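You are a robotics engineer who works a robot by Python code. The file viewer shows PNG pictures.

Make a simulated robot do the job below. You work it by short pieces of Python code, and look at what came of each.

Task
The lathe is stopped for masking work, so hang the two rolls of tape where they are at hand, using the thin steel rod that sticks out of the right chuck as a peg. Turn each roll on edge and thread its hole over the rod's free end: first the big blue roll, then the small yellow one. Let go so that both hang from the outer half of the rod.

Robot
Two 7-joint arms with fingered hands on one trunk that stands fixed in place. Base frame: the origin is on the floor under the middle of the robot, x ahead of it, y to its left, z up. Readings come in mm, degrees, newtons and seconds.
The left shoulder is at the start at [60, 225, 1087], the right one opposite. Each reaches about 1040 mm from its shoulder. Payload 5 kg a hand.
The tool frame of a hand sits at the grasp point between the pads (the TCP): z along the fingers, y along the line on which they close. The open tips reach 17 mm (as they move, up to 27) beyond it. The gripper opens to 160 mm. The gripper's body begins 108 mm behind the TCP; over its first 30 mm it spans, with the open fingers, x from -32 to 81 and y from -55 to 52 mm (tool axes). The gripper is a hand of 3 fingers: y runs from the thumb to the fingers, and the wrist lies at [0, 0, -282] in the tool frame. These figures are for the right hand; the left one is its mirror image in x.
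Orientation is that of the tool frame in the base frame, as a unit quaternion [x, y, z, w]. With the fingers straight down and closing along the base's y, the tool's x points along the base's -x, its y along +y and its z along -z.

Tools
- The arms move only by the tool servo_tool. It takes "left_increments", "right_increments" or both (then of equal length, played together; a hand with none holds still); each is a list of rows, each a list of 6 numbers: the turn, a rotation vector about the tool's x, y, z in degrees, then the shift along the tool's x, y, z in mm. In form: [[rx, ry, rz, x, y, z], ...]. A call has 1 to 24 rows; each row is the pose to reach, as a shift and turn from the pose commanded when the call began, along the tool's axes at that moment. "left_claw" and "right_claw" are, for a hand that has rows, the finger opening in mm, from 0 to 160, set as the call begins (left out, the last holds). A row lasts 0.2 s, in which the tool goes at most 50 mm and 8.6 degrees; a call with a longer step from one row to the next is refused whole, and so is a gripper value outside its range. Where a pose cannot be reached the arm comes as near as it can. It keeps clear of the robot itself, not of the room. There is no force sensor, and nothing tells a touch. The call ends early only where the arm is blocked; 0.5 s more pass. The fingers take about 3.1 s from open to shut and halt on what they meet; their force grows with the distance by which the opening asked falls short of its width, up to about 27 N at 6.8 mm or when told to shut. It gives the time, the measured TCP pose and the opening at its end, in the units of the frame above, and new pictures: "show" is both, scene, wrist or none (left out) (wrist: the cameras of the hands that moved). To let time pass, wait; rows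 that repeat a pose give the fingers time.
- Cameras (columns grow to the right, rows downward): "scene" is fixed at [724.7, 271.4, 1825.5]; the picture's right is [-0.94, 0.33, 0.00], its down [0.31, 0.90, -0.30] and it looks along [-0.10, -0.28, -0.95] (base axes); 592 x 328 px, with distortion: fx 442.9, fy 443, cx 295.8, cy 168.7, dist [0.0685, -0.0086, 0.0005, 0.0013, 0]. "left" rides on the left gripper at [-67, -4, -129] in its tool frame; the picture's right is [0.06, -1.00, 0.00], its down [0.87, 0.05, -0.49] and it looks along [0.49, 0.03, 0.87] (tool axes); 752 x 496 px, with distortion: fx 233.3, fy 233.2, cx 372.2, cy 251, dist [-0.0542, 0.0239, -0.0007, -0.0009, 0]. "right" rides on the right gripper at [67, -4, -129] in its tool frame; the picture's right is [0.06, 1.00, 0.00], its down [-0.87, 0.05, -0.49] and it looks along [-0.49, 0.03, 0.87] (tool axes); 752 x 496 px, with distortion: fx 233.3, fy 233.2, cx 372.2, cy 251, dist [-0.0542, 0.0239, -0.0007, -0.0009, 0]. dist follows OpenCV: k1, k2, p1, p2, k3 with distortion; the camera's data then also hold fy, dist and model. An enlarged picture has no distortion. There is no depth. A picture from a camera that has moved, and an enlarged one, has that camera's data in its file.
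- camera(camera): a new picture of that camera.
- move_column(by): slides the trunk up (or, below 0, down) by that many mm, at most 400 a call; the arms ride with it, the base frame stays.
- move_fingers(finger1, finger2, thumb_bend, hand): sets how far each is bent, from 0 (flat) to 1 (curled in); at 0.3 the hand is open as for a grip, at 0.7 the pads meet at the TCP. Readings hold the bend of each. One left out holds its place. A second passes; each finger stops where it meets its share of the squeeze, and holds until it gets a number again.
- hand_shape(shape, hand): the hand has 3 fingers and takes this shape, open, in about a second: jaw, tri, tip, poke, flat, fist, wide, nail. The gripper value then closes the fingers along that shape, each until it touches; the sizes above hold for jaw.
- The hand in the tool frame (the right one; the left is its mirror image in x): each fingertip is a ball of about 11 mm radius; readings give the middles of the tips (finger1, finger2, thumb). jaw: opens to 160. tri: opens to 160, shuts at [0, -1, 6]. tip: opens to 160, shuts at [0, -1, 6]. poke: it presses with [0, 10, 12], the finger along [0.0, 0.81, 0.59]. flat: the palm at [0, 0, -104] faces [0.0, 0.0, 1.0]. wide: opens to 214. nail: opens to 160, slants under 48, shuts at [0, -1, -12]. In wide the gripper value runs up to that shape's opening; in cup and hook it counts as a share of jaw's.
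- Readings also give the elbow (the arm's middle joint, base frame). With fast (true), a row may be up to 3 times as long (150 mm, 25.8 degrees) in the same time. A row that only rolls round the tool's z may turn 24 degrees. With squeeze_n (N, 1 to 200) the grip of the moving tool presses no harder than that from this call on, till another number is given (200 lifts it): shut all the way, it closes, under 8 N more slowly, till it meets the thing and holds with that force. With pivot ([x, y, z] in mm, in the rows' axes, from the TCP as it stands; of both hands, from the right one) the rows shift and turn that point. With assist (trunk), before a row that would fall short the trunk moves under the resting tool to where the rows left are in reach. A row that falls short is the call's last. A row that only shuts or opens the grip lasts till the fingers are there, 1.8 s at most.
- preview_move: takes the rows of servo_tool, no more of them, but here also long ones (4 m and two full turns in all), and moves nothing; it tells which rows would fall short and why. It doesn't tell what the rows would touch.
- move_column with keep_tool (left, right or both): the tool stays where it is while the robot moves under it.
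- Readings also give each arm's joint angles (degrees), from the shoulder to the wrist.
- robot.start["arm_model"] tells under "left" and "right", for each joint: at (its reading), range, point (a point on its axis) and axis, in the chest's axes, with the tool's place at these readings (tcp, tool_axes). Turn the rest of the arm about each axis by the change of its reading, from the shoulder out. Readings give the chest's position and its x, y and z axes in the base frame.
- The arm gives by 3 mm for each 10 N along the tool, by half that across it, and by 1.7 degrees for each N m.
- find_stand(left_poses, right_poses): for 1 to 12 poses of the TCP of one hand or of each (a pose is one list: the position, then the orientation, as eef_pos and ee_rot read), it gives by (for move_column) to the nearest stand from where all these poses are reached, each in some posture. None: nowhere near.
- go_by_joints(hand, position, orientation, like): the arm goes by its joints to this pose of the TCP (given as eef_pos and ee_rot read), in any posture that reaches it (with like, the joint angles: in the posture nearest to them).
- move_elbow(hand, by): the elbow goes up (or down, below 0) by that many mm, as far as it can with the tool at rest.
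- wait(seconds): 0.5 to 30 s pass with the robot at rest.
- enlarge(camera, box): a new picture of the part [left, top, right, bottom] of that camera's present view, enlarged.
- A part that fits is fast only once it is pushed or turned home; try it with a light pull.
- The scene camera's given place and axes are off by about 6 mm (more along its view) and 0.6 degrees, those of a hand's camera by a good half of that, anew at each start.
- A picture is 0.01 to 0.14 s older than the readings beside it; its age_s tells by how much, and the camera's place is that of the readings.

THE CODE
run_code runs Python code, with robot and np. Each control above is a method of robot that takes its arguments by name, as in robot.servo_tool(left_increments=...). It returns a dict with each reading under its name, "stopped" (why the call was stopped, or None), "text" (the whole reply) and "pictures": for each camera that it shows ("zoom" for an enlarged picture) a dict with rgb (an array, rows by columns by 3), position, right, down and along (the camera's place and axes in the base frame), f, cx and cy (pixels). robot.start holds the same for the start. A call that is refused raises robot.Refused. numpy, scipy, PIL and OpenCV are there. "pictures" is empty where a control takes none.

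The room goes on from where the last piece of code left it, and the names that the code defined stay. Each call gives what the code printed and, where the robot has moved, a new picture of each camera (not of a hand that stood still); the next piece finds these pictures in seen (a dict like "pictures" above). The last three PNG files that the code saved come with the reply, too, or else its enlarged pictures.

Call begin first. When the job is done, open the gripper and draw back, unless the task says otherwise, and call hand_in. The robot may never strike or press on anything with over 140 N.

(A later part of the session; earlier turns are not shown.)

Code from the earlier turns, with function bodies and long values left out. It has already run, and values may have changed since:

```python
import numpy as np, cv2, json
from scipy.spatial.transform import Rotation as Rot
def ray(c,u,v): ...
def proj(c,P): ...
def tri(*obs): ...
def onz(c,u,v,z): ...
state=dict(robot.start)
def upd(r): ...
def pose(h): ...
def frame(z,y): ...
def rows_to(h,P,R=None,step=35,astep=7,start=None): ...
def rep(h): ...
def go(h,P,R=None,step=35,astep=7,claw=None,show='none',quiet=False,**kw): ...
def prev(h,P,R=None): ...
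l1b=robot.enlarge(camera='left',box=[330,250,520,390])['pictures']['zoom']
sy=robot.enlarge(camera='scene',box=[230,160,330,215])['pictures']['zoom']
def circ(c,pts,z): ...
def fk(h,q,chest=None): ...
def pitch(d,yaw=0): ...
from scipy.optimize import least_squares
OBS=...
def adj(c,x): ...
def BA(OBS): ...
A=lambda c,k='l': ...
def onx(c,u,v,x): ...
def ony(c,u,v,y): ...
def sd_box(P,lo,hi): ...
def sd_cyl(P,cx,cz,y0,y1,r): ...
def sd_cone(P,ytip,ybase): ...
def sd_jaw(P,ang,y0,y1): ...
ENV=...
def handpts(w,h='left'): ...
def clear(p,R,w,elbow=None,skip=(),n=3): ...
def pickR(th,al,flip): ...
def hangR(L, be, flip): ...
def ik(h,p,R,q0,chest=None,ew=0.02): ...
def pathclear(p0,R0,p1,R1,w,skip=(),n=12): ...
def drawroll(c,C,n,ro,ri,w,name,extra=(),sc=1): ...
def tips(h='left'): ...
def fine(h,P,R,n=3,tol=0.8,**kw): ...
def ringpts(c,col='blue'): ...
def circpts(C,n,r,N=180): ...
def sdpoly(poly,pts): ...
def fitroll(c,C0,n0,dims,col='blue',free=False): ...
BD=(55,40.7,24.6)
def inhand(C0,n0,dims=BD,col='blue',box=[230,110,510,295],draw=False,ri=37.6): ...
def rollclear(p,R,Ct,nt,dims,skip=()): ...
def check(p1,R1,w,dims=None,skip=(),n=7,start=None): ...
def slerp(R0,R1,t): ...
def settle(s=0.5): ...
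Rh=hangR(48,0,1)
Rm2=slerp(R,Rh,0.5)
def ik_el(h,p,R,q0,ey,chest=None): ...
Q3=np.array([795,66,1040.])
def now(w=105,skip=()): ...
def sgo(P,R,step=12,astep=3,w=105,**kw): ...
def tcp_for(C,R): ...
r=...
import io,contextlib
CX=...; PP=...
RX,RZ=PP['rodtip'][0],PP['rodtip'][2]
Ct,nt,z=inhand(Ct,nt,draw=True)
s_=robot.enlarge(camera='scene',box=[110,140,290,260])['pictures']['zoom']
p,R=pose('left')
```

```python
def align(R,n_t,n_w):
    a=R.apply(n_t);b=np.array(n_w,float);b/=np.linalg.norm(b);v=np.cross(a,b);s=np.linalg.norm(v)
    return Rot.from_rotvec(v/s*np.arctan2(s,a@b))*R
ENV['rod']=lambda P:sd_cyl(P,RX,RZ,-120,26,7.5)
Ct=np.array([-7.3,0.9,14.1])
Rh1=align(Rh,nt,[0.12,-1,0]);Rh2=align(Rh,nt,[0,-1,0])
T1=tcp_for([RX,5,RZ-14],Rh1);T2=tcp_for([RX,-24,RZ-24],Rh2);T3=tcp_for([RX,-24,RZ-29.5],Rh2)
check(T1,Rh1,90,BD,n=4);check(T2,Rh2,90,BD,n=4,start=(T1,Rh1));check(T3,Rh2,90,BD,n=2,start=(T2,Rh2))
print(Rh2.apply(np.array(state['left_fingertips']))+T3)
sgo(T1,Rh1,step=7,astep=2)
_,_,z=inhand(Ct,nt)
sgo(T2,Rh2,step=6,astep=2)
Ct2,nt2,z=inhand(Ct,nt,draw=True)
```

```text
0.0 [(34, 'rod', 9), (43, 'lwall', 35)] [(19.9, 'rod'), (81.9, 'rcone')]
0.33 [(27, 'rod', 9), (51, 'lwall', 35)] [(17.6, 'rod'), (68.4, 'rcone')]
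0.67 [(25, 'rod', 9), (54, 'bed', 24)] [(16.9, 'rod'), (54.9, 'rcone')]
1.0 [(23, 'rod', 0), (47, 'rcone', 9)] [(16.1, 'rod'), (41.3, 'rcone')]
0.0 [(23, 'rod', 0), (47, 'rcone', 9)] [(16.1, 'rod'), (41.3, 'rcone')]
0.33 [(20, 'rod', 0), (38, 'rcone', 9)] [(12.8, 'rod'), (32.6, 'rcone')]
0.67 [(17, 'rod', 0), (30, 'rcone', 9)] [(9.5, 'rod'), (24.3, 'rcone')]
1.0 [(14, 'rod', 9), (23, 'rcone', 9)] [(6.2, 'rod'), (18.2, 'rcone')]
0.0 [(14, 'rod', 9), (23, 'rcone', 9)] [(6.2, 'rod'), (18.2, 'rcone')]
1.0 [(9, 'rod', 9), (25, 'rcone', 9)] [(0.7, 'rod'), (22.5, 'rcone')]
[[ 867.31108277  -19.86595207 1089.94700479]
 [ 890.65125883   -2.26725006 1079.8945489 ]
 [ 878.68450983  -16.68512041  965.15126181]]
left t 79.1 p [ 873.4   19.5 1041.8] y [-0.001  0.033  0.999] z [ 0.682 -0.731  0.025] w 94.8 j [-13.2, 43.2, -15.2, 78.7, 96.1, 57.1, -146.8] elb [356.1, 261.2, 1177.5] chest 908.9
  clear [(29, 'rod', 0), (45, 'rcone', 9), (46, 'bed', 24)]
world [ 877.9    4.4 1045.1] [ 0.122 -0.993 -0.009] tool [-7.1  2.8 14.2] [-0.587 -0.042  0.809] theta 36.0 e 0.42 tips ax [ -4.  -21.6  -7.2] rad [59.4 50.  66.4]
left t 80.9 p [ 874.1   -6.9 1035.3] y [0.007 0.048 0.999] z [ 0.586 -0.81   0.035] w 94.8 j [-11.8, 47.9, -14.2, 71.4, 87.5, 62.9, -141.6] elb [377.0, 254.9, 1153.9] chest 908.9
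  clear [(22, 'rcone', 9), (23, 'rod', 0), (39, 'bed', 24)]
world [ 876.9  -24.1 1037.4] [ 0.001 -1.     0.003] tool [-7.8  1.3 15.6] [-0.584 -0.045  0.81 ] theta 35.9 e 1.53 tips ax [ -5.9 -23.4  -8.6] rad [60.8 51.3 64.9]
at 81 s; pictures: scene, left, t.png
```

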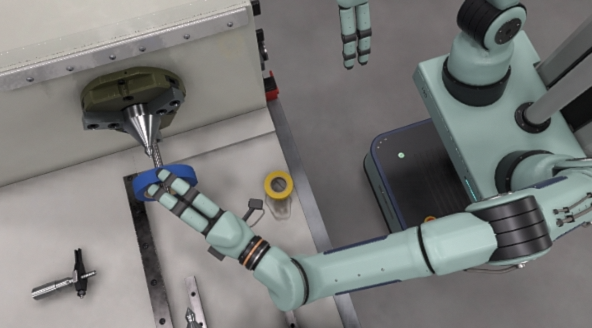

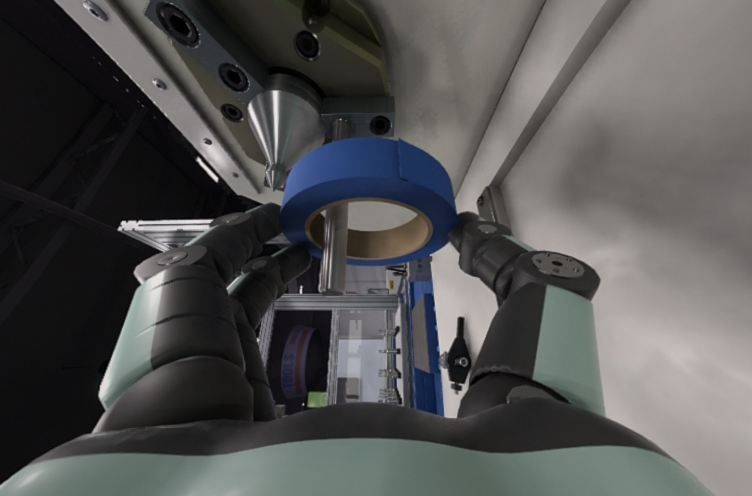

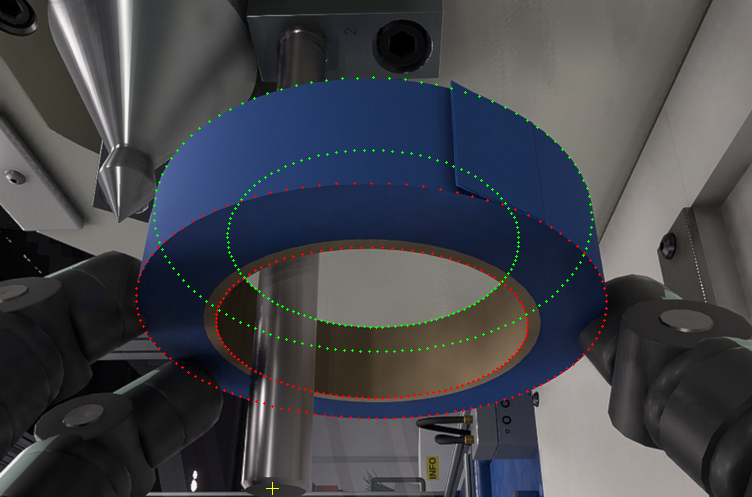

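```python
p,R=pose('left')
sgo(p+[0.5,0,-7],R,step=3)
z=robot.enlarge(camera='left',box=[230,110,510,295])['pictures']['zoom']
print(state['left_fingertips'])
r=upd(robot.servo_tool(left_increments=[[0]*6]*4,left_claw=134));settle(1.5);rep('left');now(134)
z=robot.enlarge(camera='left',box=[230,110,510,295])['pictures']['zoom']
```

```text
left t 82.4 p [ 875.2   -8.3 1028. ] y [0.007 0.048 0.999] z [ 0.586 -0.81   0.035] w 94.8 j [-11.4, 48.4, -13.9, 71.6, 87.8, 63.2, -142.6] elb [379.3, 255.2, 1148.7] chest 908.9
  clear [(16, 'rod', 9), (22, 'rcone', 9), (32, 'bed', 24)]
[[-14.9, 61.3, 6.6], [14.6, 52.1, 5.8], [-0.3, -63.2, 6.8]]
left t 86.1 p [ 875.1   -8.2 1028.3] y [0.007 0.048 0.999] z [ 0.586 -0.81   0.035] w 135.5 j [-11.4, 48.4, -13.9, 71.6, 87.8, 63.2, -142.6] elb [385.6, 258.9, 1148.2] chest 908.9
  clear [(20, 'rcone', 9), (22, 'bed', 24), (30, 'rod', 0)]
at 86 s; pictures: scene, left, 131_zoom.png, 134_zoom.png
```

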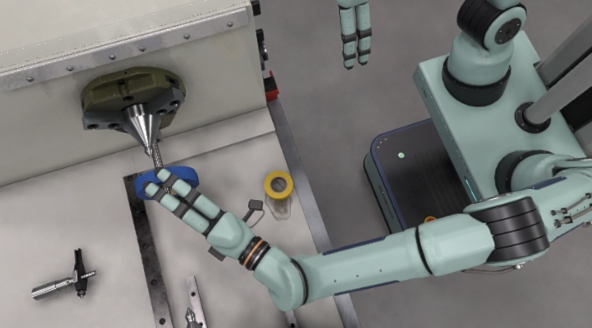

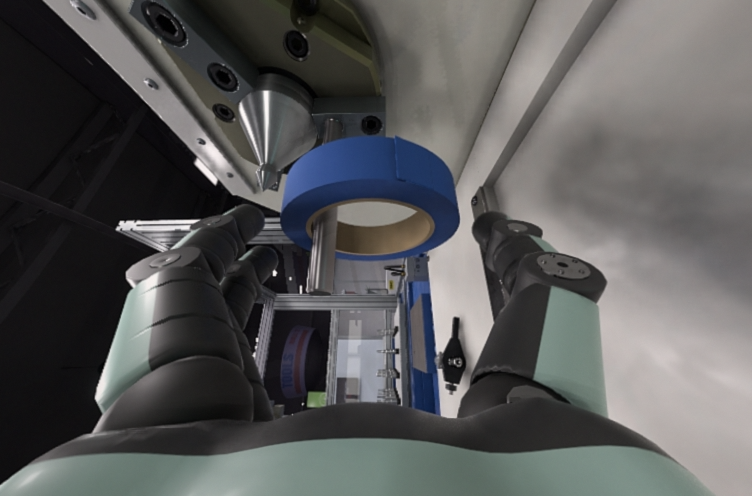

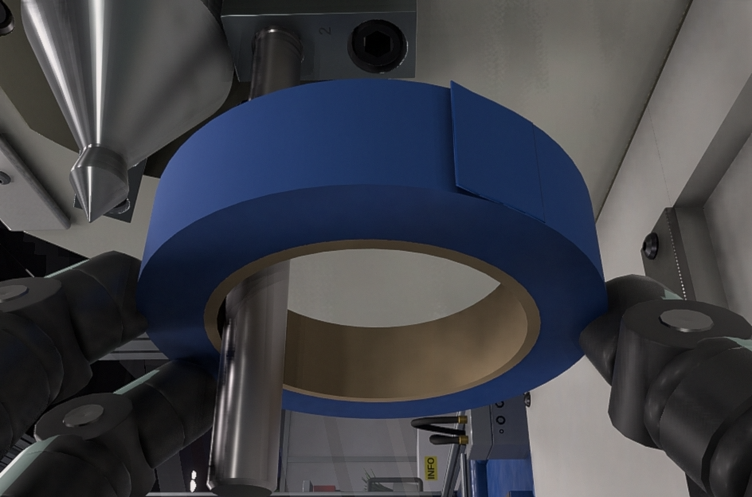

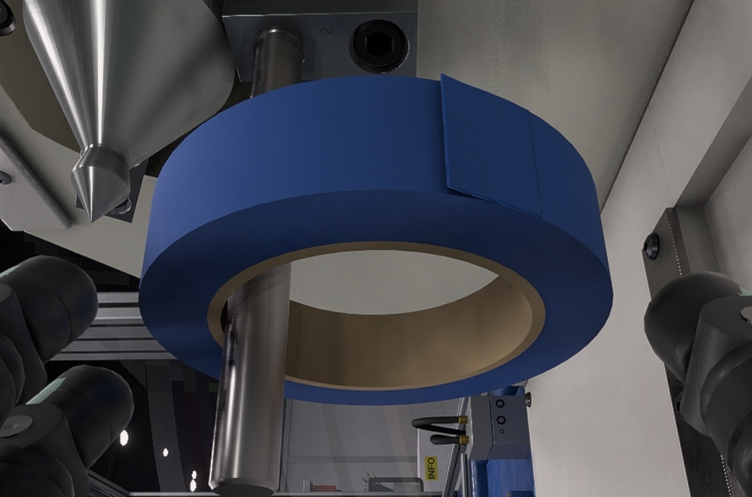

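```python
ENV['blue']=lambda P:sd_cyl(P,877,1029,-39,-11,56)
p,R=pose('left')
T=p+[-35,30,3];check(T,R,135,n=3);check([775,45,1045],Rh,135,n=4,start=(T,R))
sgo(T,R,step=8,w=135)
sgo([775,45,1045],Rh,step=14,w=135)
zb=robot.enlarge(camera='left',box=[260,110,500,268])['pictures']['zoom']
sb2=robot.enlarge(camera='scene',box=[110,130,240,220])['pictures']['zoom']
```

```text
0.0 [(12, 'blue', 18), (20, 'rcone', 9)] 
0.5 [(14, 'blue', 18), (24, 'bed', 24)] 
1.0 [(25, 'bed', 24), (25, 'blue', 18)] 
0.0 [(25, 'bed', 24), (25, 'blue', 18)] 
0.33 [(30, 'bed', 24), (37, 'blue', 18)] 
0.67 [(35, 'bed', 24), (51, 'blue', 18)] 
1.0 [(40, 'bed', 24), (45, 'yellow', 24)] 
left t 88.2 p [ 840.6   22.9 1031.2] y [0.007 0.048 0.999] z [ 0.586 -0.81   0.035] w 135.5 j [-10.7, 42.6, -15.1, 80.7, 87.2, 66.8, -147.3] elb [357.4, 272.0, 1177.6] chest 906.2
  clear [(25, 'bed', 24), (26, 'blue', 18), (36, 'rod', 0)]
left t 90.3 p [ 774.9   43.3 1045.6] y [-0.007  0.002  1.   ] z [ 0.74  -0.673  0.006] w 135.5 j [-17.0, 28.2, -16.5, 104.7, 107.9, 56.2, -165.0] elb [276.6, 290.9, 1243.2] chest 906.2
  clear [(41, 'bed', 24), (45, 'yellow', 24), (56, 'rail2', 24)]
at 90 s; pictures: scene, left, 140_zoom.png, 141_zoom.png
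```

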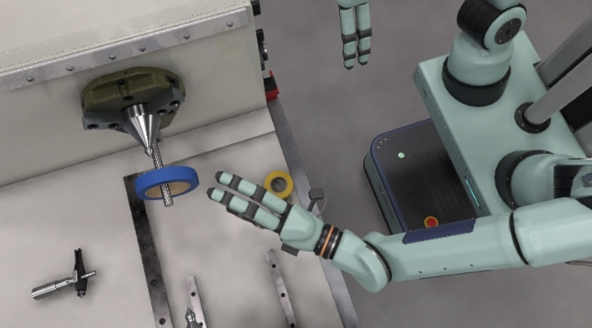

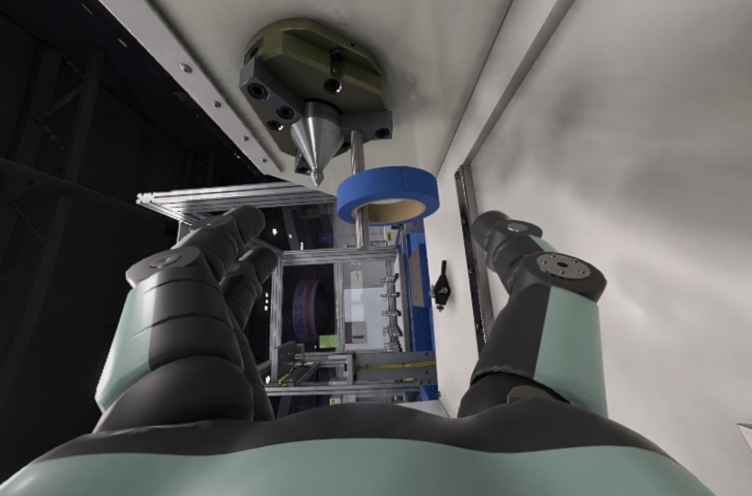

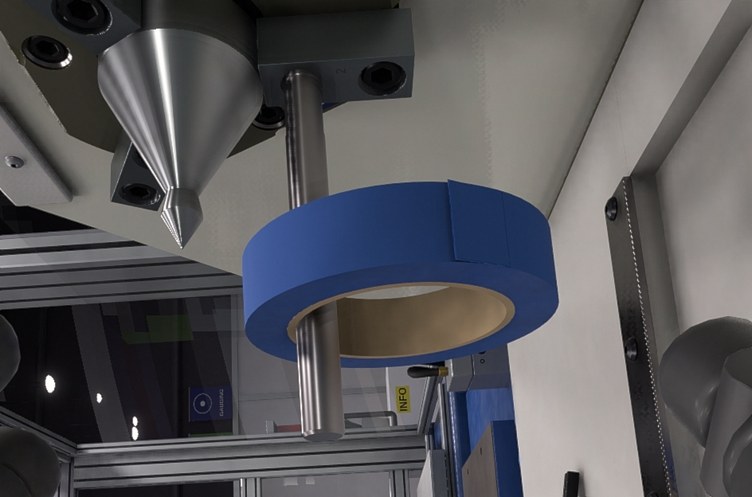

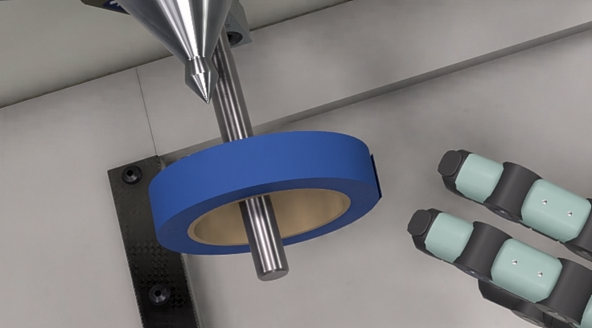

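```python
def fitsil(views,C0,n0,dims,col='blue',fixw=True):
    O=[ringpts(c,col)[0][::8] for c in views];n0=np.array(n0,float);C0=np.array(C0,float)
    O=[]
    for c in views:
        hsv=cv2.cvtColor(cv2.GaussianBlur(c['rgb'],(3,3),0),cv2.COLOR_RGB2HSV)
        m=((hsv[...,0]>100)&(hsv[...,0]<125)&(hsv[...,1]>90)) if col=='blue' else ((hsv[...,0]>19)&(hsv[...,0]<34)&(hsv[...,1]>150))
        roi=np.zeros(m.shape,np.uint8);cv2.fillConvexPoly(roi,cv2.convexHull(np.r_[proj(c,circpts(C0-n0*(dims[2]/2+7),n0,dims[0]+7)),proj(c,circpts(C0+n0*(dims[2]/2+7),n0,dims[0]+7))].astype(np.int32)),1)
        m=cv2.morphologyEx((m&(roi>0)).astype(np.uint8),cv2.MORPH_OPEN,np.ones((3,3)))
        cs,_=cv2.findContours(m,cv2.RETR_EXTERNAL,cv2.CHAIN_APPROX_NONE);o=max(cs,key=cv2.contourArea)
        pts=o[:,0].astype(float)[::5];O.append(pts[sdpoly(cv2.convexHull(o),pts)<2])
    e1=np.cross(n0,[1,0.3,0.2]);e1/=np.linalg.norm(e1);e2=np.cross(n0,e1)
    def un(x):
        n=n0+x[3]/50*e1+x[4]/50*e2;return C0+x[:3],n/np.linalg.norm(n)
    def res(x):
        C,n=un(x);ro,_,w=dims
        return np.concatenate([sdpoly(cv2.convexHull(np.r_[proj(c,circpts(C-n*w/2,n,ro)),proj(c,circpts(C+n*w/2,n,ro))].astype(np.float32)),o)-0.5 for c,o in zip(views,O)])
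    x=np.zeros(5)
    for fs in(8,1.5):
        s=least_squares(lambda y:res(y-100),x+100,loss='cauchy',f_scale=fs,diff_step=3e-4);x=s.x-100
    C,n=un(x);return C.round(1),n.round(3),round(np.median(np.abs(s.fun)),2)
print(fitsil([A(zb)],[877,-25,1029],[0,-1,0],BD),fitsil([A(sb2,'s')],[877,-25,1029],[0,-1,0],BD),fitsil([A(zb),A(sb2,'s')],[877,-25,1029],[0,-1,0],BD))
print('rod tip',onx(A(zb),323,437,RX),onz(A(sb2,'s'),273,275,RZ),'root',onx(A(zb),303,80,RX))
Cbh,nbh,_=fitsil([A(zb),A(sb2,'s')],[877,-25,1029],[0,-1,0],BD)
ENV['blue']=lambda P:sd_cyl(P,877,1029,-42,-9,56)
ENV['lip']=lambda P:sd_box(P,[608,-200,880],[643,350,901])
Ry=pickR(40,0,1);Y1=np.array([700,40,1040.]);p,R=pose('left');Rm=slerp(R,Ry,0.5)
check(Y1,Rm,110,n=4);Y2=np.array([665,12,965.]);check(Y2,Ry,110,n=4,start=(Y1,Rm))
prev('left',Y1,Rm)
```

```text
(array([ 874.8,  -26.4, 1029.6]), array([-0.061, -0.998,  0.02 ]), np.float64(0.31)) (array([ 874.4,  -20.8, 1044.2]), array([-0.058, -0.998,  0.036]), np.float64(0.29)) (array([ 875.6,  -26.6, 1029.5]), array([-0.055, -0.998,  0.022]), np.float64(0.63))
rod tip [ 877.6   25.1 1058.5] [ 877.6   26.1 1059.1] root [ 877.6 -120.6 1061.1]
0.0 [(49, 'bed', 24), (50, 'yellow', 24)] 
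0.33 [(58, 'rail2', 24), (60, 'bed', 24)] 
0.67 [(66, 'yellow', 18), (74, 'bed', 21)] 
1.0 [(76, 'yellow', 18), (85, 'bed', 18)] 
0.0 [(76, 'yellow', 18), (85, 'bed', 18)] 
0.33 [(67, 'yellow', 18), (73, 'bed', 18)] 
0.67 [(58, 'yellow', 18), (64, 'bed', 18)] 
1.0 [(38, 'yellow', 9), (41, 'lip', 9)] 
every row is in reach
left fingertips at the last pose, as now bent (base frame): [[696.0, -25.0, 1083.0], [717.0, -10.0, 1098.0], [700.0, 95.0, 981.0]]
at 90 s; pictures: scene
```

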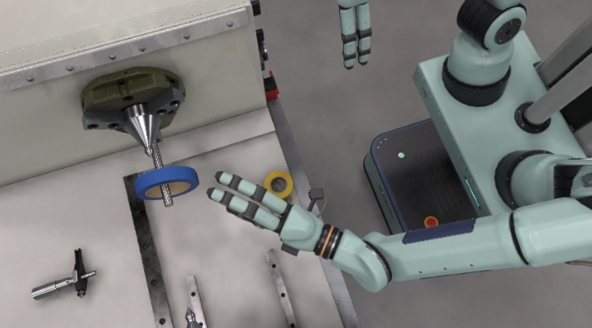

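```python
sgo(Y1,Rm,step=20,astep=5,claw=100)
sgo(Y2,Ry,step=15,astep=5)
y5=robot.enlarge(camera='left',box=[260,110,490,262])['pictures']['zoom']
```

```text
left t 93.2 p [ 699.6   41.9 1038.7] y [ 0.03  -0.71   0.704] z [ 0.692 -0.493 -0.527] w 99.7 j [-45.7, 16.5, -34.5, 103.8, 41.0, 21.6, -105.9] elb [179.2, 271.5, 1291.0] chest 906.2
  clear [(77, 'yellow', 18), (86, 'bed', 18), (90, 'lip', 22)]
left t 95.9 p [665.1  10.7 966.6] y [ 0.002 -1.     0.007] z [ 0.646 -0.004 -0.763] w 99.7 j [-80.1, 42.2, -68.5, 99.6, 2.7, 34.9, -85.0] elb [142.3, 72.0, 1269.2] chest 906.3
  clear [(39, 'yellow', 9), (43, 'lip', 9), (48, 'bed', 9)]
at 96 s; pictures: scene, left, 149_zoom.png
```

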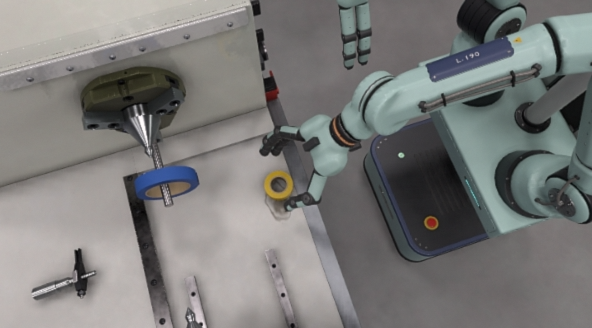

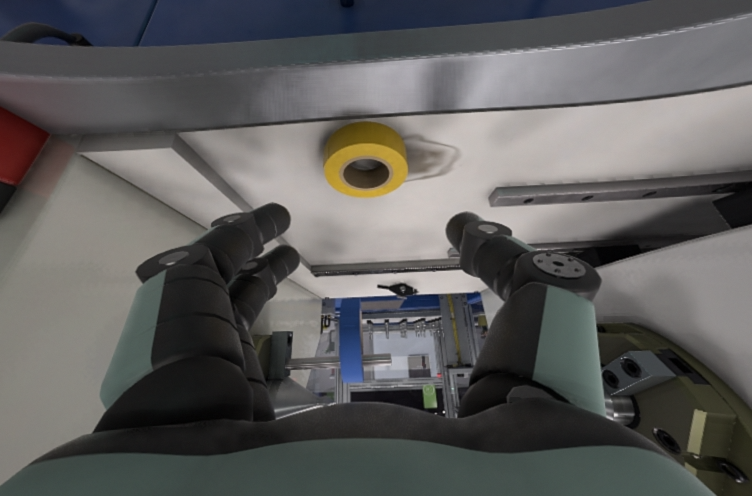

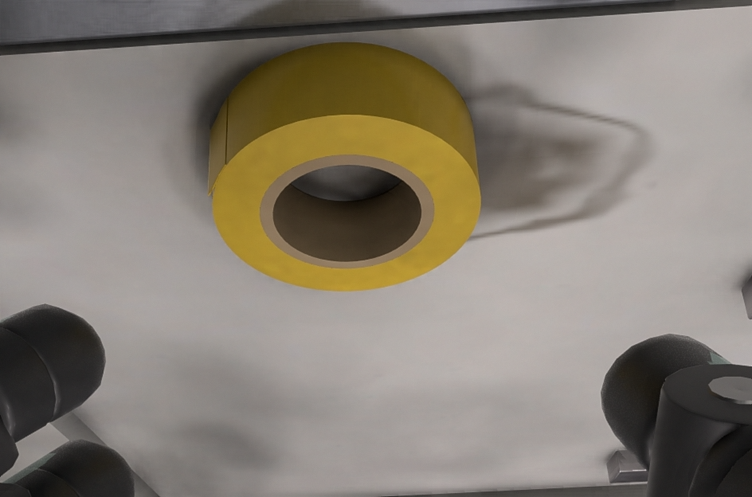

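```python
print(tri((A(y5),347,205),(A(l1b),442,384),(A(sy,'s'),287,147)))
for nm,c_ in(('y5',A(y5)),('l1b',A(l1b)),('sy',A(sy,'s'))):
    for ro in(30.5,31):
        C,n,d,e=fitroll(c_,[673,10,903],[0,0,-1],(ro,20,19),'yellow',free=True);print(nm,C.round(1),n.round(3),np.round(d,1),round(e,2))
C,n,d,e=fitroll(A(y5),[673,10,903],[0,0,-1],(30.7,20,19),'yellow',free=True)
drawroll(A(y5),C,n,30.7,17,d[2],'t.png')
print('lip',onz(A(y5),376,28,894),onz(A(y5),376,20,900),tri((A(y5),376,28),(A(sy,'s'),372,130)))
```

```text
(array([674. ,   8.5, 908.6]), [1.3, 1.2, 0.1])
y5 [672.7   9.5 902.8] [-0.01  -0.006 -1.   ] [30.5 20.6 19.3] 0.36
y5 [675.1   9.4 900.8] [-0.01  -0.006 -1.   ] [31.  21.  19.6] 0.36
l1b [675.1   7.6 900.7] [ 0.005 -0.    -1.   ] [30.5 21.  18.3] 0.22
l1b [678.4   5.8 893.2] [ 0.005 -0.    -1.   ] [31.  21.3 18.6] 0.22
sy [663.4 -54.  652.8] [-0.041 -0.236 -0.971] [ 30.5  20.4 516.8] 0.56
sy [662.1 -61.5 625.1] [-0.041 -0.236 -0.971] [ 31.   20.8 542.7] 0.56
lip [639.   18.1 894. ] [632.3  18.  900. ] (array([640.1,  13.5, 895.6]), [4.9, 4.9])
at 96 s; pictures: t.png
```

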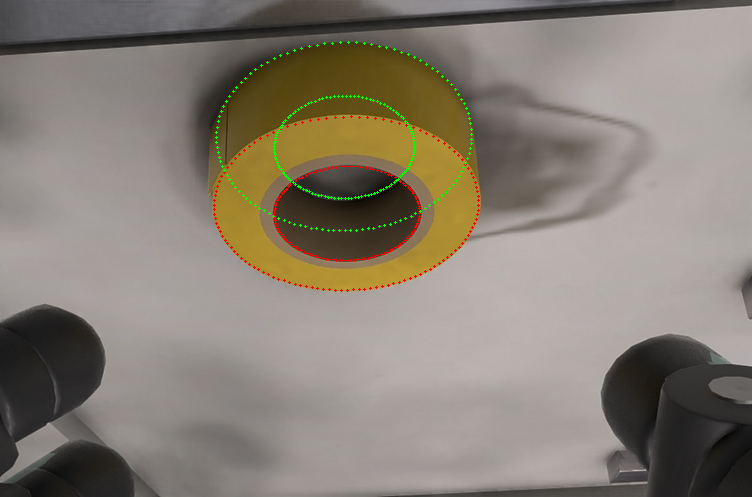

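```python
YD=(30.5,20.6,19.2);Cy=np.array([673.,9.4,902.7])
ENV.pop('yellow')
Ryp=Rot.from_euler('x',-6.9,degrees=True)*pickR(40,0,1)
f1=np.array([-15,39,6.]);th=np.array([0,-40,5.]);f2=np.array([15,39,6.])
Py=np.array([Cy[0],Cy[1],905.7])-Ryp.apply((f1+th)/2)
print(Py,Ryp.apply([f1,f2,th])+Py,Ryp.apply([[-15,49,6],[0,-50,5]])+Py,clear(Py,Ryp,78))
sgo(Py+[-3,0,30],Ryp,step=10,astep=2,claw=78)
sgo(Py+[0,0,8],Ryp,step=6,astep=2)
print(tips())
z=robot.enlarge(camera='left',box=[260,130,490,282])['pictures']['zoom']
C,n,d,e=fitroll(A(z),Cy,[0,0,-1],YD,'yellow');print(C.round(1),n.round(3),e)
```

```text
[675.21000147   9.98895573 914.72878866] [[667.57606048 -30.43909862 905.27916612]
 [690.55739378 -28.12242448 924.42312968]
 [678.42393952  49.23909862 906.12083388]] [[667.57606048 -40.36667204 906.48053451]
 [678.42393952  59.16667204 904.91946549]] [(-1, 'bed', 18), (12, 'lip', 10), (78, 'rail2', 21)]
left t 97.8 p [670.8   8.8 944.2] y [-0.001 -0.993  0.114] z [ 0.64  -0.088 -0.763] w 77.5 j [-75.3, 38.7, -62.9, 102.7, 7.6, 28.0, -84.9] elb [161.6, 97.6, 1277.4] chest 906.3
  clear [(27, 'bed', 18), (31, 'lip', 9), (77, 'rail2', 18)]
left t 99.5 p [676.2  11.5 921.8] y [ 0.001 -0.992  0.126] z [ 0.647 -0.095 -0.756] w 77.5 j [-72.7, 38.9, -60.1, 104.5, 9.5, 23.7, -84.4] elb [171.1, 98.5, 1274.1] chest 906.3
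  clear [(4, 'bed', 18), (19, 'lip', 10), (68, 'rail2', 18)]
[[669.  -39.7 913. ]
 [692.7 -37.  932.7]
 [680.2  62.  911.1]]
[673.6  10.  902.1] [-0.006 -0.003 -1.   ] 0.5074415269615622
at 99 s; pictures: scene, left, 155_zoom.png
```

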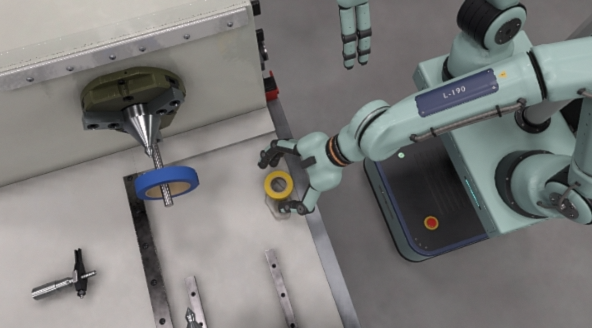

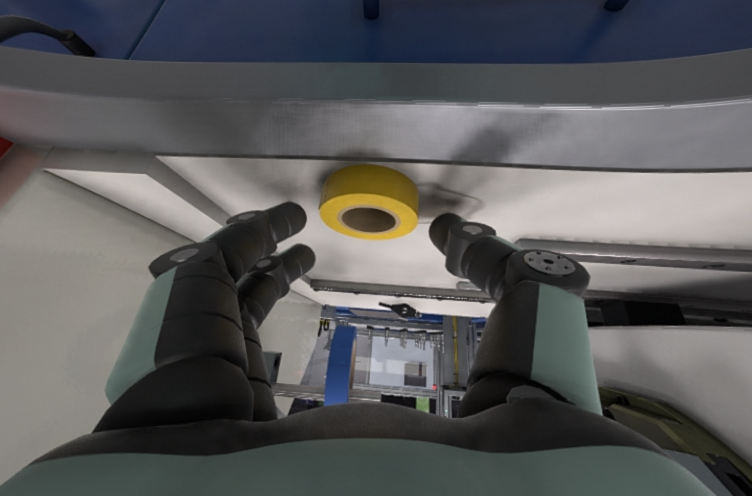

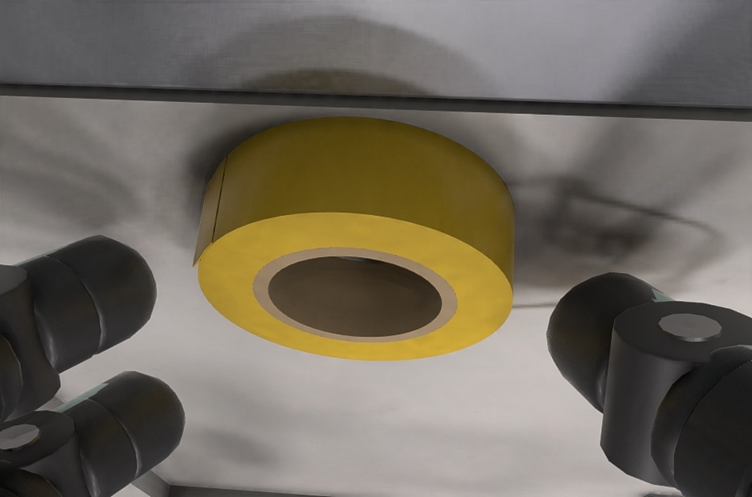

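```python
Py2=Py+[0.4,0.4,-0.2]
sgo(Py2+[0,0,1.5],Ryp,step=4,astep=1);print(tips())
sgo(Py2,Ryp,step=4,astep=1);print(tips())
r=upd(robot.servo_tool(left_increments=[[0]*6]*3,left_claw=42,squeeze_n=18));settle(1.2);rep('left');print(tips(),state['left_fingertips'])
YB=[270,130,480,268]
p,R=pose('left');Ct,nt=R.inv().apply(Cy-p),R.inv().apply([0,0,-1])
Ct,nt,z=inhand(Ct,nt,YD,'yellow',YB)
sgo(p+[0,0,9],R,step=3);print(state['left_fingertips'])
Ct,nt,z=inhand(Ct,nt,YD,'yellow',YB)
settle(2)
Ct,nt,z=inhand(Ct,nt,YD,'yellow',YB)
```

```text
left t 100.8 p [674.9  10.2 917. ] y [-0.001 -0.993  0.114] z [ 0.64  -0.088 -0.763] w 77.5 j [-72.7, 39.6, -60.1, 104.6, 9.3, 23.8, -84.2] elb [174.3, 93.3, 1271.6] chest 906.3
  clear [(0, 'bed', 18), (14, 'lip', 10), (70, 'rail2', 18)]
[[667.5 -40.9 907.7]
 [691.3 -38.5 927.2]
 [679.   60.8 906.8]]
left t 101.7 p [675.5   9.7 916.4] y [ 0.    -0.993  0.117] z [ 0.64  -0.09  -0.763] w 77.5 j [-72.4, 39.6, -59.8, 104.4, 9.4, 23.8, -84.2] elb [173.6, 92.5, 1272.9] chest 906.3
  clear [(-1, 'bed', 18), (14, 'lip', 10), (70, 'rail2', 18)]
[[668.2 -41.4 907.2]
 [692.  -38.9 926.8]
 [679.5  60.2 906.1]]
left t 104.4 p [676.7  10.1 916.2] y [ 0.003 -0.993  0.122] z [ 0.639 -0.092 -0.764] w 46.8 j [-72.0, 39.3, -59.4, 104.5, 9.6, 23.5, -84.3] elb [174.9, 97.5, 1270.3] chest 906.3
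[[669.8 -31.7 906.2]
 [690.4  -9.9 925.5]
 [678.9  44.2 908.9]] [[-15.0, 40.2, 7.1], [14.8, 21.0, 3.5], [-0.2, -34.7, 3.9]]
world [672.9   4.8 903.2] [-0.008  0.022 -1.   ] tool [-11.6   3.7   8. ] [-0.638 -0.143  0.757] theta 40.8 e 5.92 tips ax [ -3.7 -22.7  -4.8] rad [36.5 22.4 40. ]
left t 106.0 p [677.3  10.6 923.1] y [ 0.003 -0.993  0.122] z [ 0.637 -0.092 -0.765] w 46.7 j [-72.5, 39.1, -60.0, 103.7, 8.8, 25.0, -84.4] elb [175.2, 97.4, 1272.5] chest 906.3
  clear [(6, 'bed', 18), (20, 'lip', 9), (68, 'rail2', 18)]
[[-15.0, 40.2, 7.1], [14.8, 21.0, 3.5], [-0.2, -34.7, 3.9]]
world [673.5   6.  910.7] [-0.003  0.021 -1.   ] tool [-11.1   3.1   7.5] [-0.633 -0.143  0.761] theta 40.4 e 0.75 tips ax [ -3.1 -22.   -4.2] rad [37.2 22.9 39.3]
world [673.4   6.  910.8] [-0.003  0.02  -1.   ] tool [-11.2   3.1   7.4] [-0.633 -0.142  0.761] theta 40.5 e 0.68 tips ax [ -3.  -21.9  -4.2] rad [37.2 23.  39.3]
at 108 s; pictures: scene, left, 163_zoom.png, 166_zoom.png, 168_zoom.png
```

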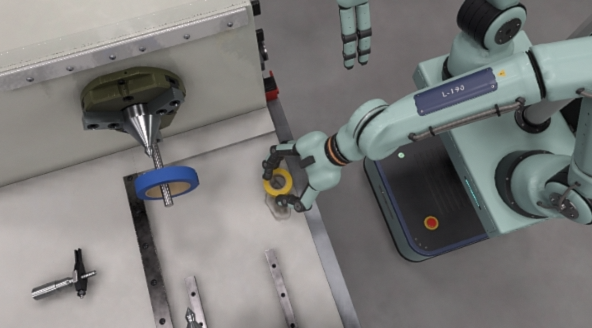

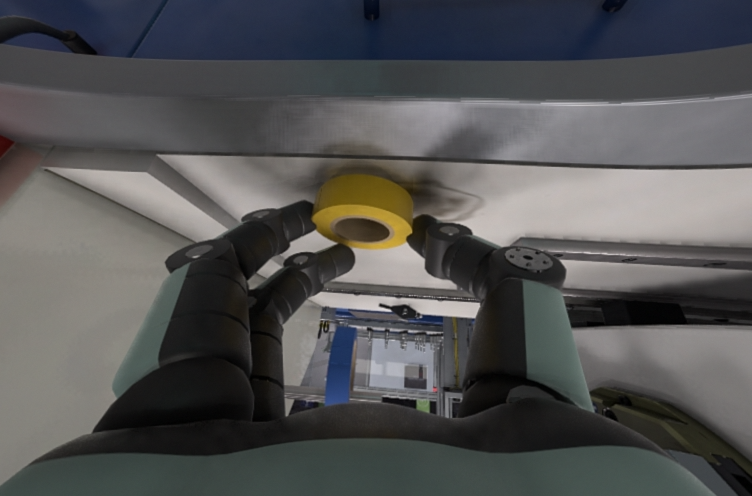

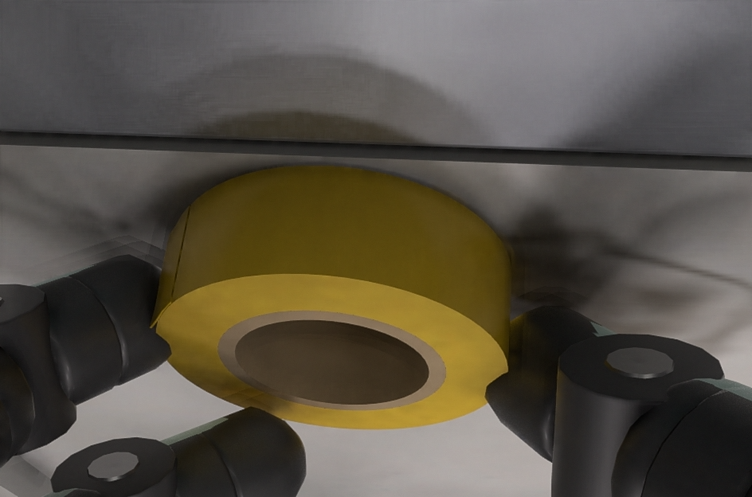

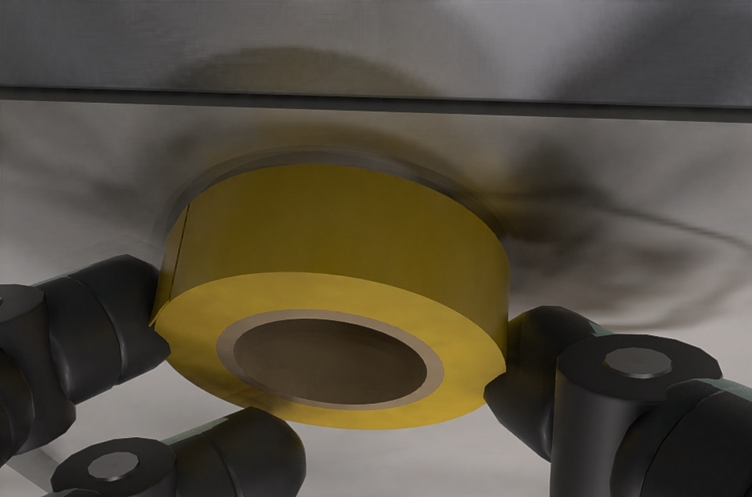

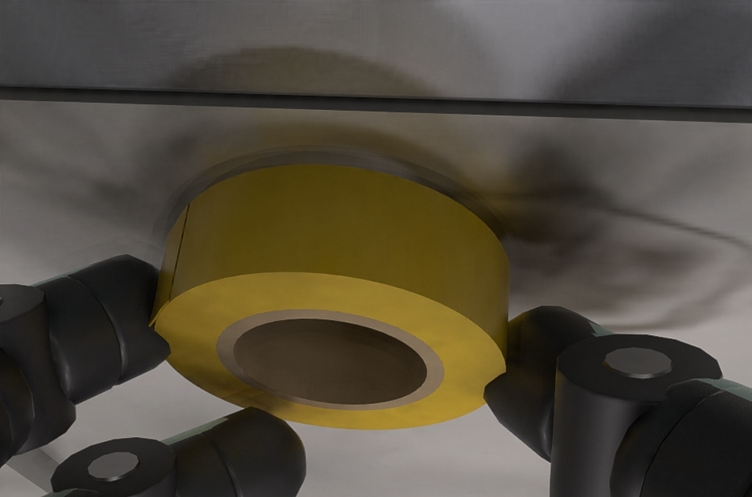

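```python
p,R=pose('left');print(state['left_bend'])
sgo(p+[0,0,-4],R,step=3)
r=upd(robot.move_fingers(finger2=0.53,hand='left'));settle(1);print(state['left_bend'],state['left_fingertips'],r['stopped'])
Ct,nt,z=inhand(Ct,nt,YD,'yellow',YB)
sgo(p+[0,0,3],R,step=3);settle(2);print(state['left_bend'],state['left_fingertips'])
Ct,nt,z=inhand(Ct,nt,YD,'yellow',YB)
```

```text
[0.55, 0.66, 0.58]
left t 109.1 p [676.9  11.  920.3] y [ 0.003 -0.993  0.122] z [ 0.637 -0.092 -0.765] w 46.7 j [-72.3, 39.1, -59.8, 104.2, 9.0, 24.3, -84.2] elb [175.2, 97.4, 1272.5] chest 906.3
  clear [(3, 'bed', 18), (18, 'lip', 10), (68, 'rail2', 18)]
[0.55, 0.53, 0.58] [[-15.0, 40.2, 7.1], [14.5, 45.0, 6.2], [-0.2, -34.3, 4.8]] None
world [674.2   6.9 907.9] [-0.006  0.008 -1.   ] tool [-10.3   2.5   8.2] [-0.636 -0.13   0.761] theta 40.5 e 0.59 tips ax [ -2.7 -22.8  -4.2] rad [37.9 43.6 38.1]
left t 112.3 p [676.4   9.3 925.4] y [-0.001 -0.992  0.125] z [ 0.639 -0.097 -0.763] w 61.7 j [-73.2, 39.5, -61.2, 103.6, 10.6, 25.6, -86.2] elb [171.5, 93.5, 1274.1] chest 905.8
  clear [(8, 'bed', 18), (20, 'lip', 9), (70, 'rail2', 18)]
[0.55, 0.53, 0.58] [[-15.0, 40.2, 7.1], [14.5, 45.0, 6.2], [-0.2, -34.3, 4.8]]
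world [672.1   6.5 913.3] [-0.004  0.01  -1.   ] tool [-11.1   1.2   6.9] [-0.636 -0.135  0.759] theta 40.6 e 0.62 tips ax [ -2.6 -22.7  -3.7] rad [39.1 45.3 37. ]
at 114 s; pictures: scene, left, 174_zoom.png, 178_zoom.png
```

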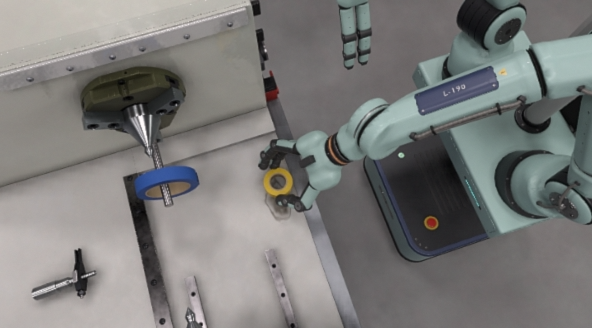

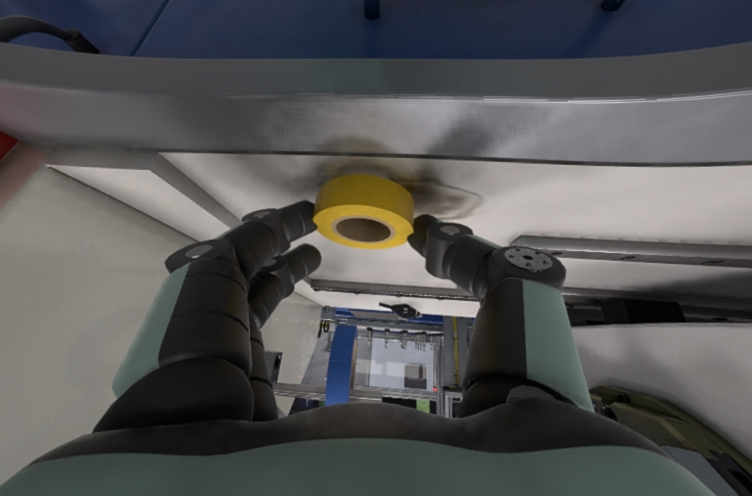

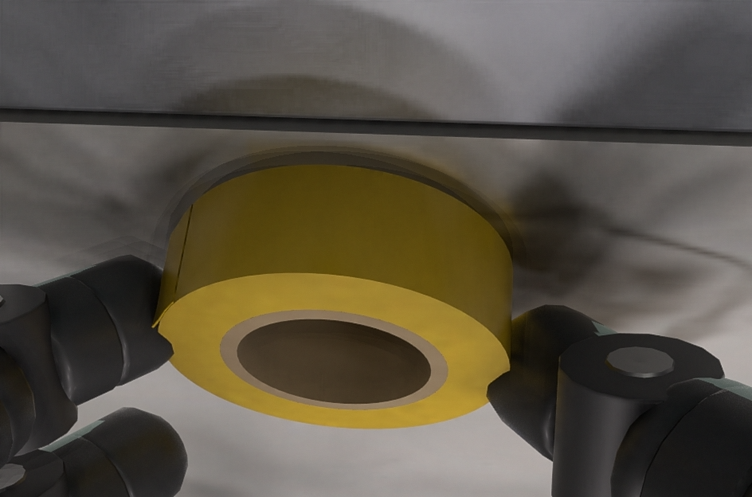

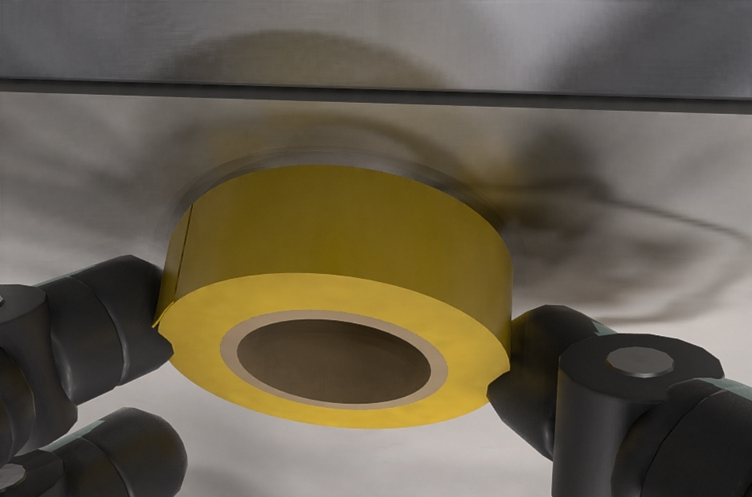

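```python
Ct=np.array([-10.8,2.2,7.6]);nt=np.array([-0.636,-0.135,0.759])
Rg=align(hangR(46,0,1),nt,[0.09,-1,0]);p,R=pose('left')
U1=np.array([725,25,990.]);U2=np.array([775,45,1040.]);U3=tcp_for([815,44,1058],Rg);Rm=slerp(R,Rg,0.5)
check(U1,R,60,YD,n=3);check(U2,Rm,60,YD,n=4,start=(U1,R));check(U3,Rg,60,YD,n=4,start=(U2,Rm));check(tcp_for([RX,44,RZ],Rg),Rg,60,YD,n=4,start=(U3,Rg))
sgo(p+[5,0,30],R,step=10,w=60)
sgo(U1,R,step=12,w=60)
sgo(U2,Rm,w=60)
_,_,z=inhand(Ct,nt,YD,'yellow',YB)
```

```text
0.0 [(11, 'bed', 18), (19, 'lip', 9)] [(2.5, 'lip'), (9.1, 'bed')]
0.5 [(43, 'bed', 18), (58, 'lip', 9)] [(41.4, 'bed'), (42.1, 'lip')]
1.0 [(73, 'blue', 0), (75, 'bed', 18)] [(73.7, 'bed'), (79.9, 'blue')]
0.0 [(73, 'blue', 0), (75, 'bed', 18)] [(73.7, 'bed'), (79.9, 'blue')]
0.33 [(53, 'blue', 0), (82, 'bed', 18)] [(61.7, 'blue'), (84.7, 'bed')]
0.67 [(42, 'blue', 0), (85, 'rod', 0)] [(45.0, 'blue'), (90.8, 'rod')]
1.0 [(43, 'blue', 0), (70, 'rod', 0)] [(34.1, 'blue'), (70.4, 'rod')]
0.0 [(43, 'blue', 0), (70, 'rod', 0)] [(34.1, 'blue'), (70.4, 'rod')]
0.33 [(46, 'blue', 9), (59, 'lwall', 35)] [(32.1, 'blue'), (55.3, 'rod')]
0.67 [(43, 'lwall', 35), (49, 'handle', 35)] [(36.9, 'blue'), (39.4, 'rod')]
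1.0 [(42, 'lwall', 35), (45, 'blue', 18)] [(26.4, 'rod'), (43.7, 'blue')]
0.0 [(42, 'lwall', 35), (45, 'blue', 18)] [(26.4, 'rod'), (43.7, 'blue')]
0.33 [(42, 'lwall', 35), (42, 'rod', 18)] [(11.6, 'rod'), (41.9, 'blue')]
0.67 [(33, 'rod', 9), (42, 'lwall', 35)] [(9.9, 'rod'), (40.7, 'blue')]
1.0 [(27, 'rod', 9), (42, 'lwall', 35)] [(11.4, 'rod'), (40.7, 'blue')]
left t 115.9 p [681.1   8.8 954.8] y [-0.001 -0.992  0.125] z [ 0.639 -0.097 -0.763] w 61.7 j [-73.9, 38.9, -62.8, 99.7, 7.8, 31.0, -86.6] elb [167.7, 97.8, 1273.1] chest 905.8
  clear [(40, 'bed', 18), (43, 'lip', 9), (93, 'rail2', 18)]
left t 117.8 p [725.3  25.2 990.7] y [ 0.002 -0.992  0.124] z [ 0.644 -0.094 -0.76 ] w 61.7 j [-66.6, 39.4, -60.0, 88.9, 5.3, 38.7, -90.4] elb [199.0, 108.5, 1264.1] chest 905.8
  clear [(72, 'blue', 0), (76, 'bed', 18), (90, 'rail2', 18)]
left t 121.9 p [ 775.3   46.  1039.6] y [ 0.01  -0.611  0.791] z [ 0.675 -0.579 -0.456] w 61.7 j [-27.6, 25.3, -22.5, 90.5, 52.3, 31.7, -119.2] elb [248.8, 266.3, 1261.3] chest 905.9
  clear [(43, 'blue', 0), (70, 'rod', 0), (86, 'rail2', 24)]
world [ 774.2   32.4 1033.9] [ 0.041 -0.704 -0.709] tool [-10.5   3.8   9.8] [-0.638 -0.131  0.759] theta 40.6 e 0.43 tips ax [ -3.9 -24.   -5.3] rad [36.6 41.9 39.4]
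at 122 s; pictures: scene, left, 186_zoom.png
```

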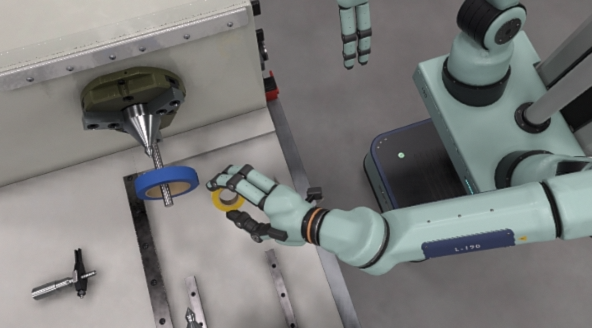

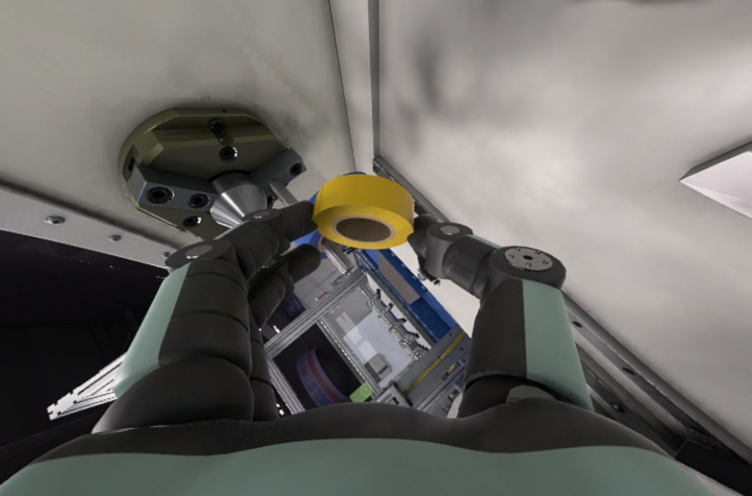

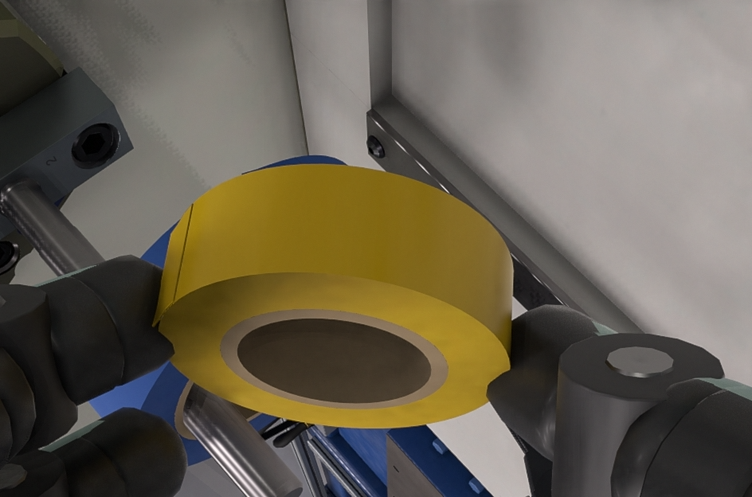

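```python
def inhand2(C0,n0,dims=YD,col='yellow',box=YB):
    z=robot.enlarge(camera='left',box=box)['pictures']['zoom'];R=pose('left')[1];p=z['position']-R.apply([-67,-4,-129])
    C,n,d,e=fitroll(A(z),p+R.apply(C0),R.apply(n0),dims,col)
    print('world',C.round(1),n.round(3),'tool',R.inv().apply(C-p).round(1),R.inv().apply(n).round(3),'e',round(e,2),'p by cam',p.round(1),'p',pose('left')[0])
    return R.inv().apply(C-p),R.inv().apply(n),z
sgo(U3,Rg,w=60)
if state['left_elbow'][1]>300:
    r=upd(robot.move_elbow(hand='left',by=40));settle();rep('left');now(60)
Ct,nt,z=inhand2(Ct,nt)
print(proj(A(z),PP['rodtip']))
sgo(tcp_for([RX,45,RZ],Rg),Rg,step=10,w=60)
Ct,nt,z=inhand2(Ct,nt)
p,R=pose('left');drawroll(A(z),p+R.apply(Ct),R.apply(nt),30.5,17.2,19.2,'t.png',extra=[PP['rodtip'],[RX,0,RZ],[RX,-10,RZ]])
s_=robot.enlarge(camera='scene',box=[120,160,240,240])['pictures']['zoom']
drawroll(A(s_,'s'),p+R.apply(Ct),R.apply(nt),30.5,17.2,19.2,'t2.png',extra=[PP['rodtip']])
```

```text
left t 125.9 p [ 816.6   56.4 1052.3] y [-0.011  0.141  0.99 ] z [ 0.708 -0.698  0.107] w 61.7 j [-4.3, 34.2, -4.2, 94.5, 101.7, 59.5, -159.1] elb [315.6, 315.5, 1203.3] chest 905.9
  clear [(34, 'handle', 38), (37, 'lwall', 36), (44, 'blue', 18)]
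left t 127.2 p [ 816.6   56.4 1052.4] y [-0.01   0.141  0.99 ] z [ 0.709 -0.697  0.106] w 61.7 j [-9.7, 34.6, -11.9, 94.5, 102.2, 63.2, -158.1] elb [314.5, 296.3, 1209.3] chest 906.0
  clear [(39, 'handle', 37), (40, 'lwall', 36), (44, 'blue', 18)]
world [ 815.4   41.7 1059.4] [ 0.086 -0.996  0.01 ] tool [-11.6   1.7   9.8] [-0.641 -0.131  0.757] e 0.64 p by cam [ 816.6   56.5 1055.5] p [ 816.6   56.4 1052.4]
[[366.00123371 355.51041455]]
left t 129.6 p [ 879.1   60.6 1057.7] y [-0.009  0.131  0.991] z [ 0.711 -0.696  0.098] w 61.7 j [-8.8, 42.2, -12.5, 79.5, 98.7, 60.0, -148.5] elb [356.9, 283.1, 1172.4] chest 906.0
  clear [(30, 'lwall', 38), (31, 'handle', 39), (31, 'rod', 9)]
world [ 878.    47.  1062.1] [ 0.093 -0.996  0.001] tool [-11.1   2.7   9.4] [-0.637 -0.13   0.759] e 0.61 p by cam [ 879.1   61.1 1057.5] p [ 879.1   60.6 1057.7]
at 130 s; pictures: scene, left, t.png, t2.png
```

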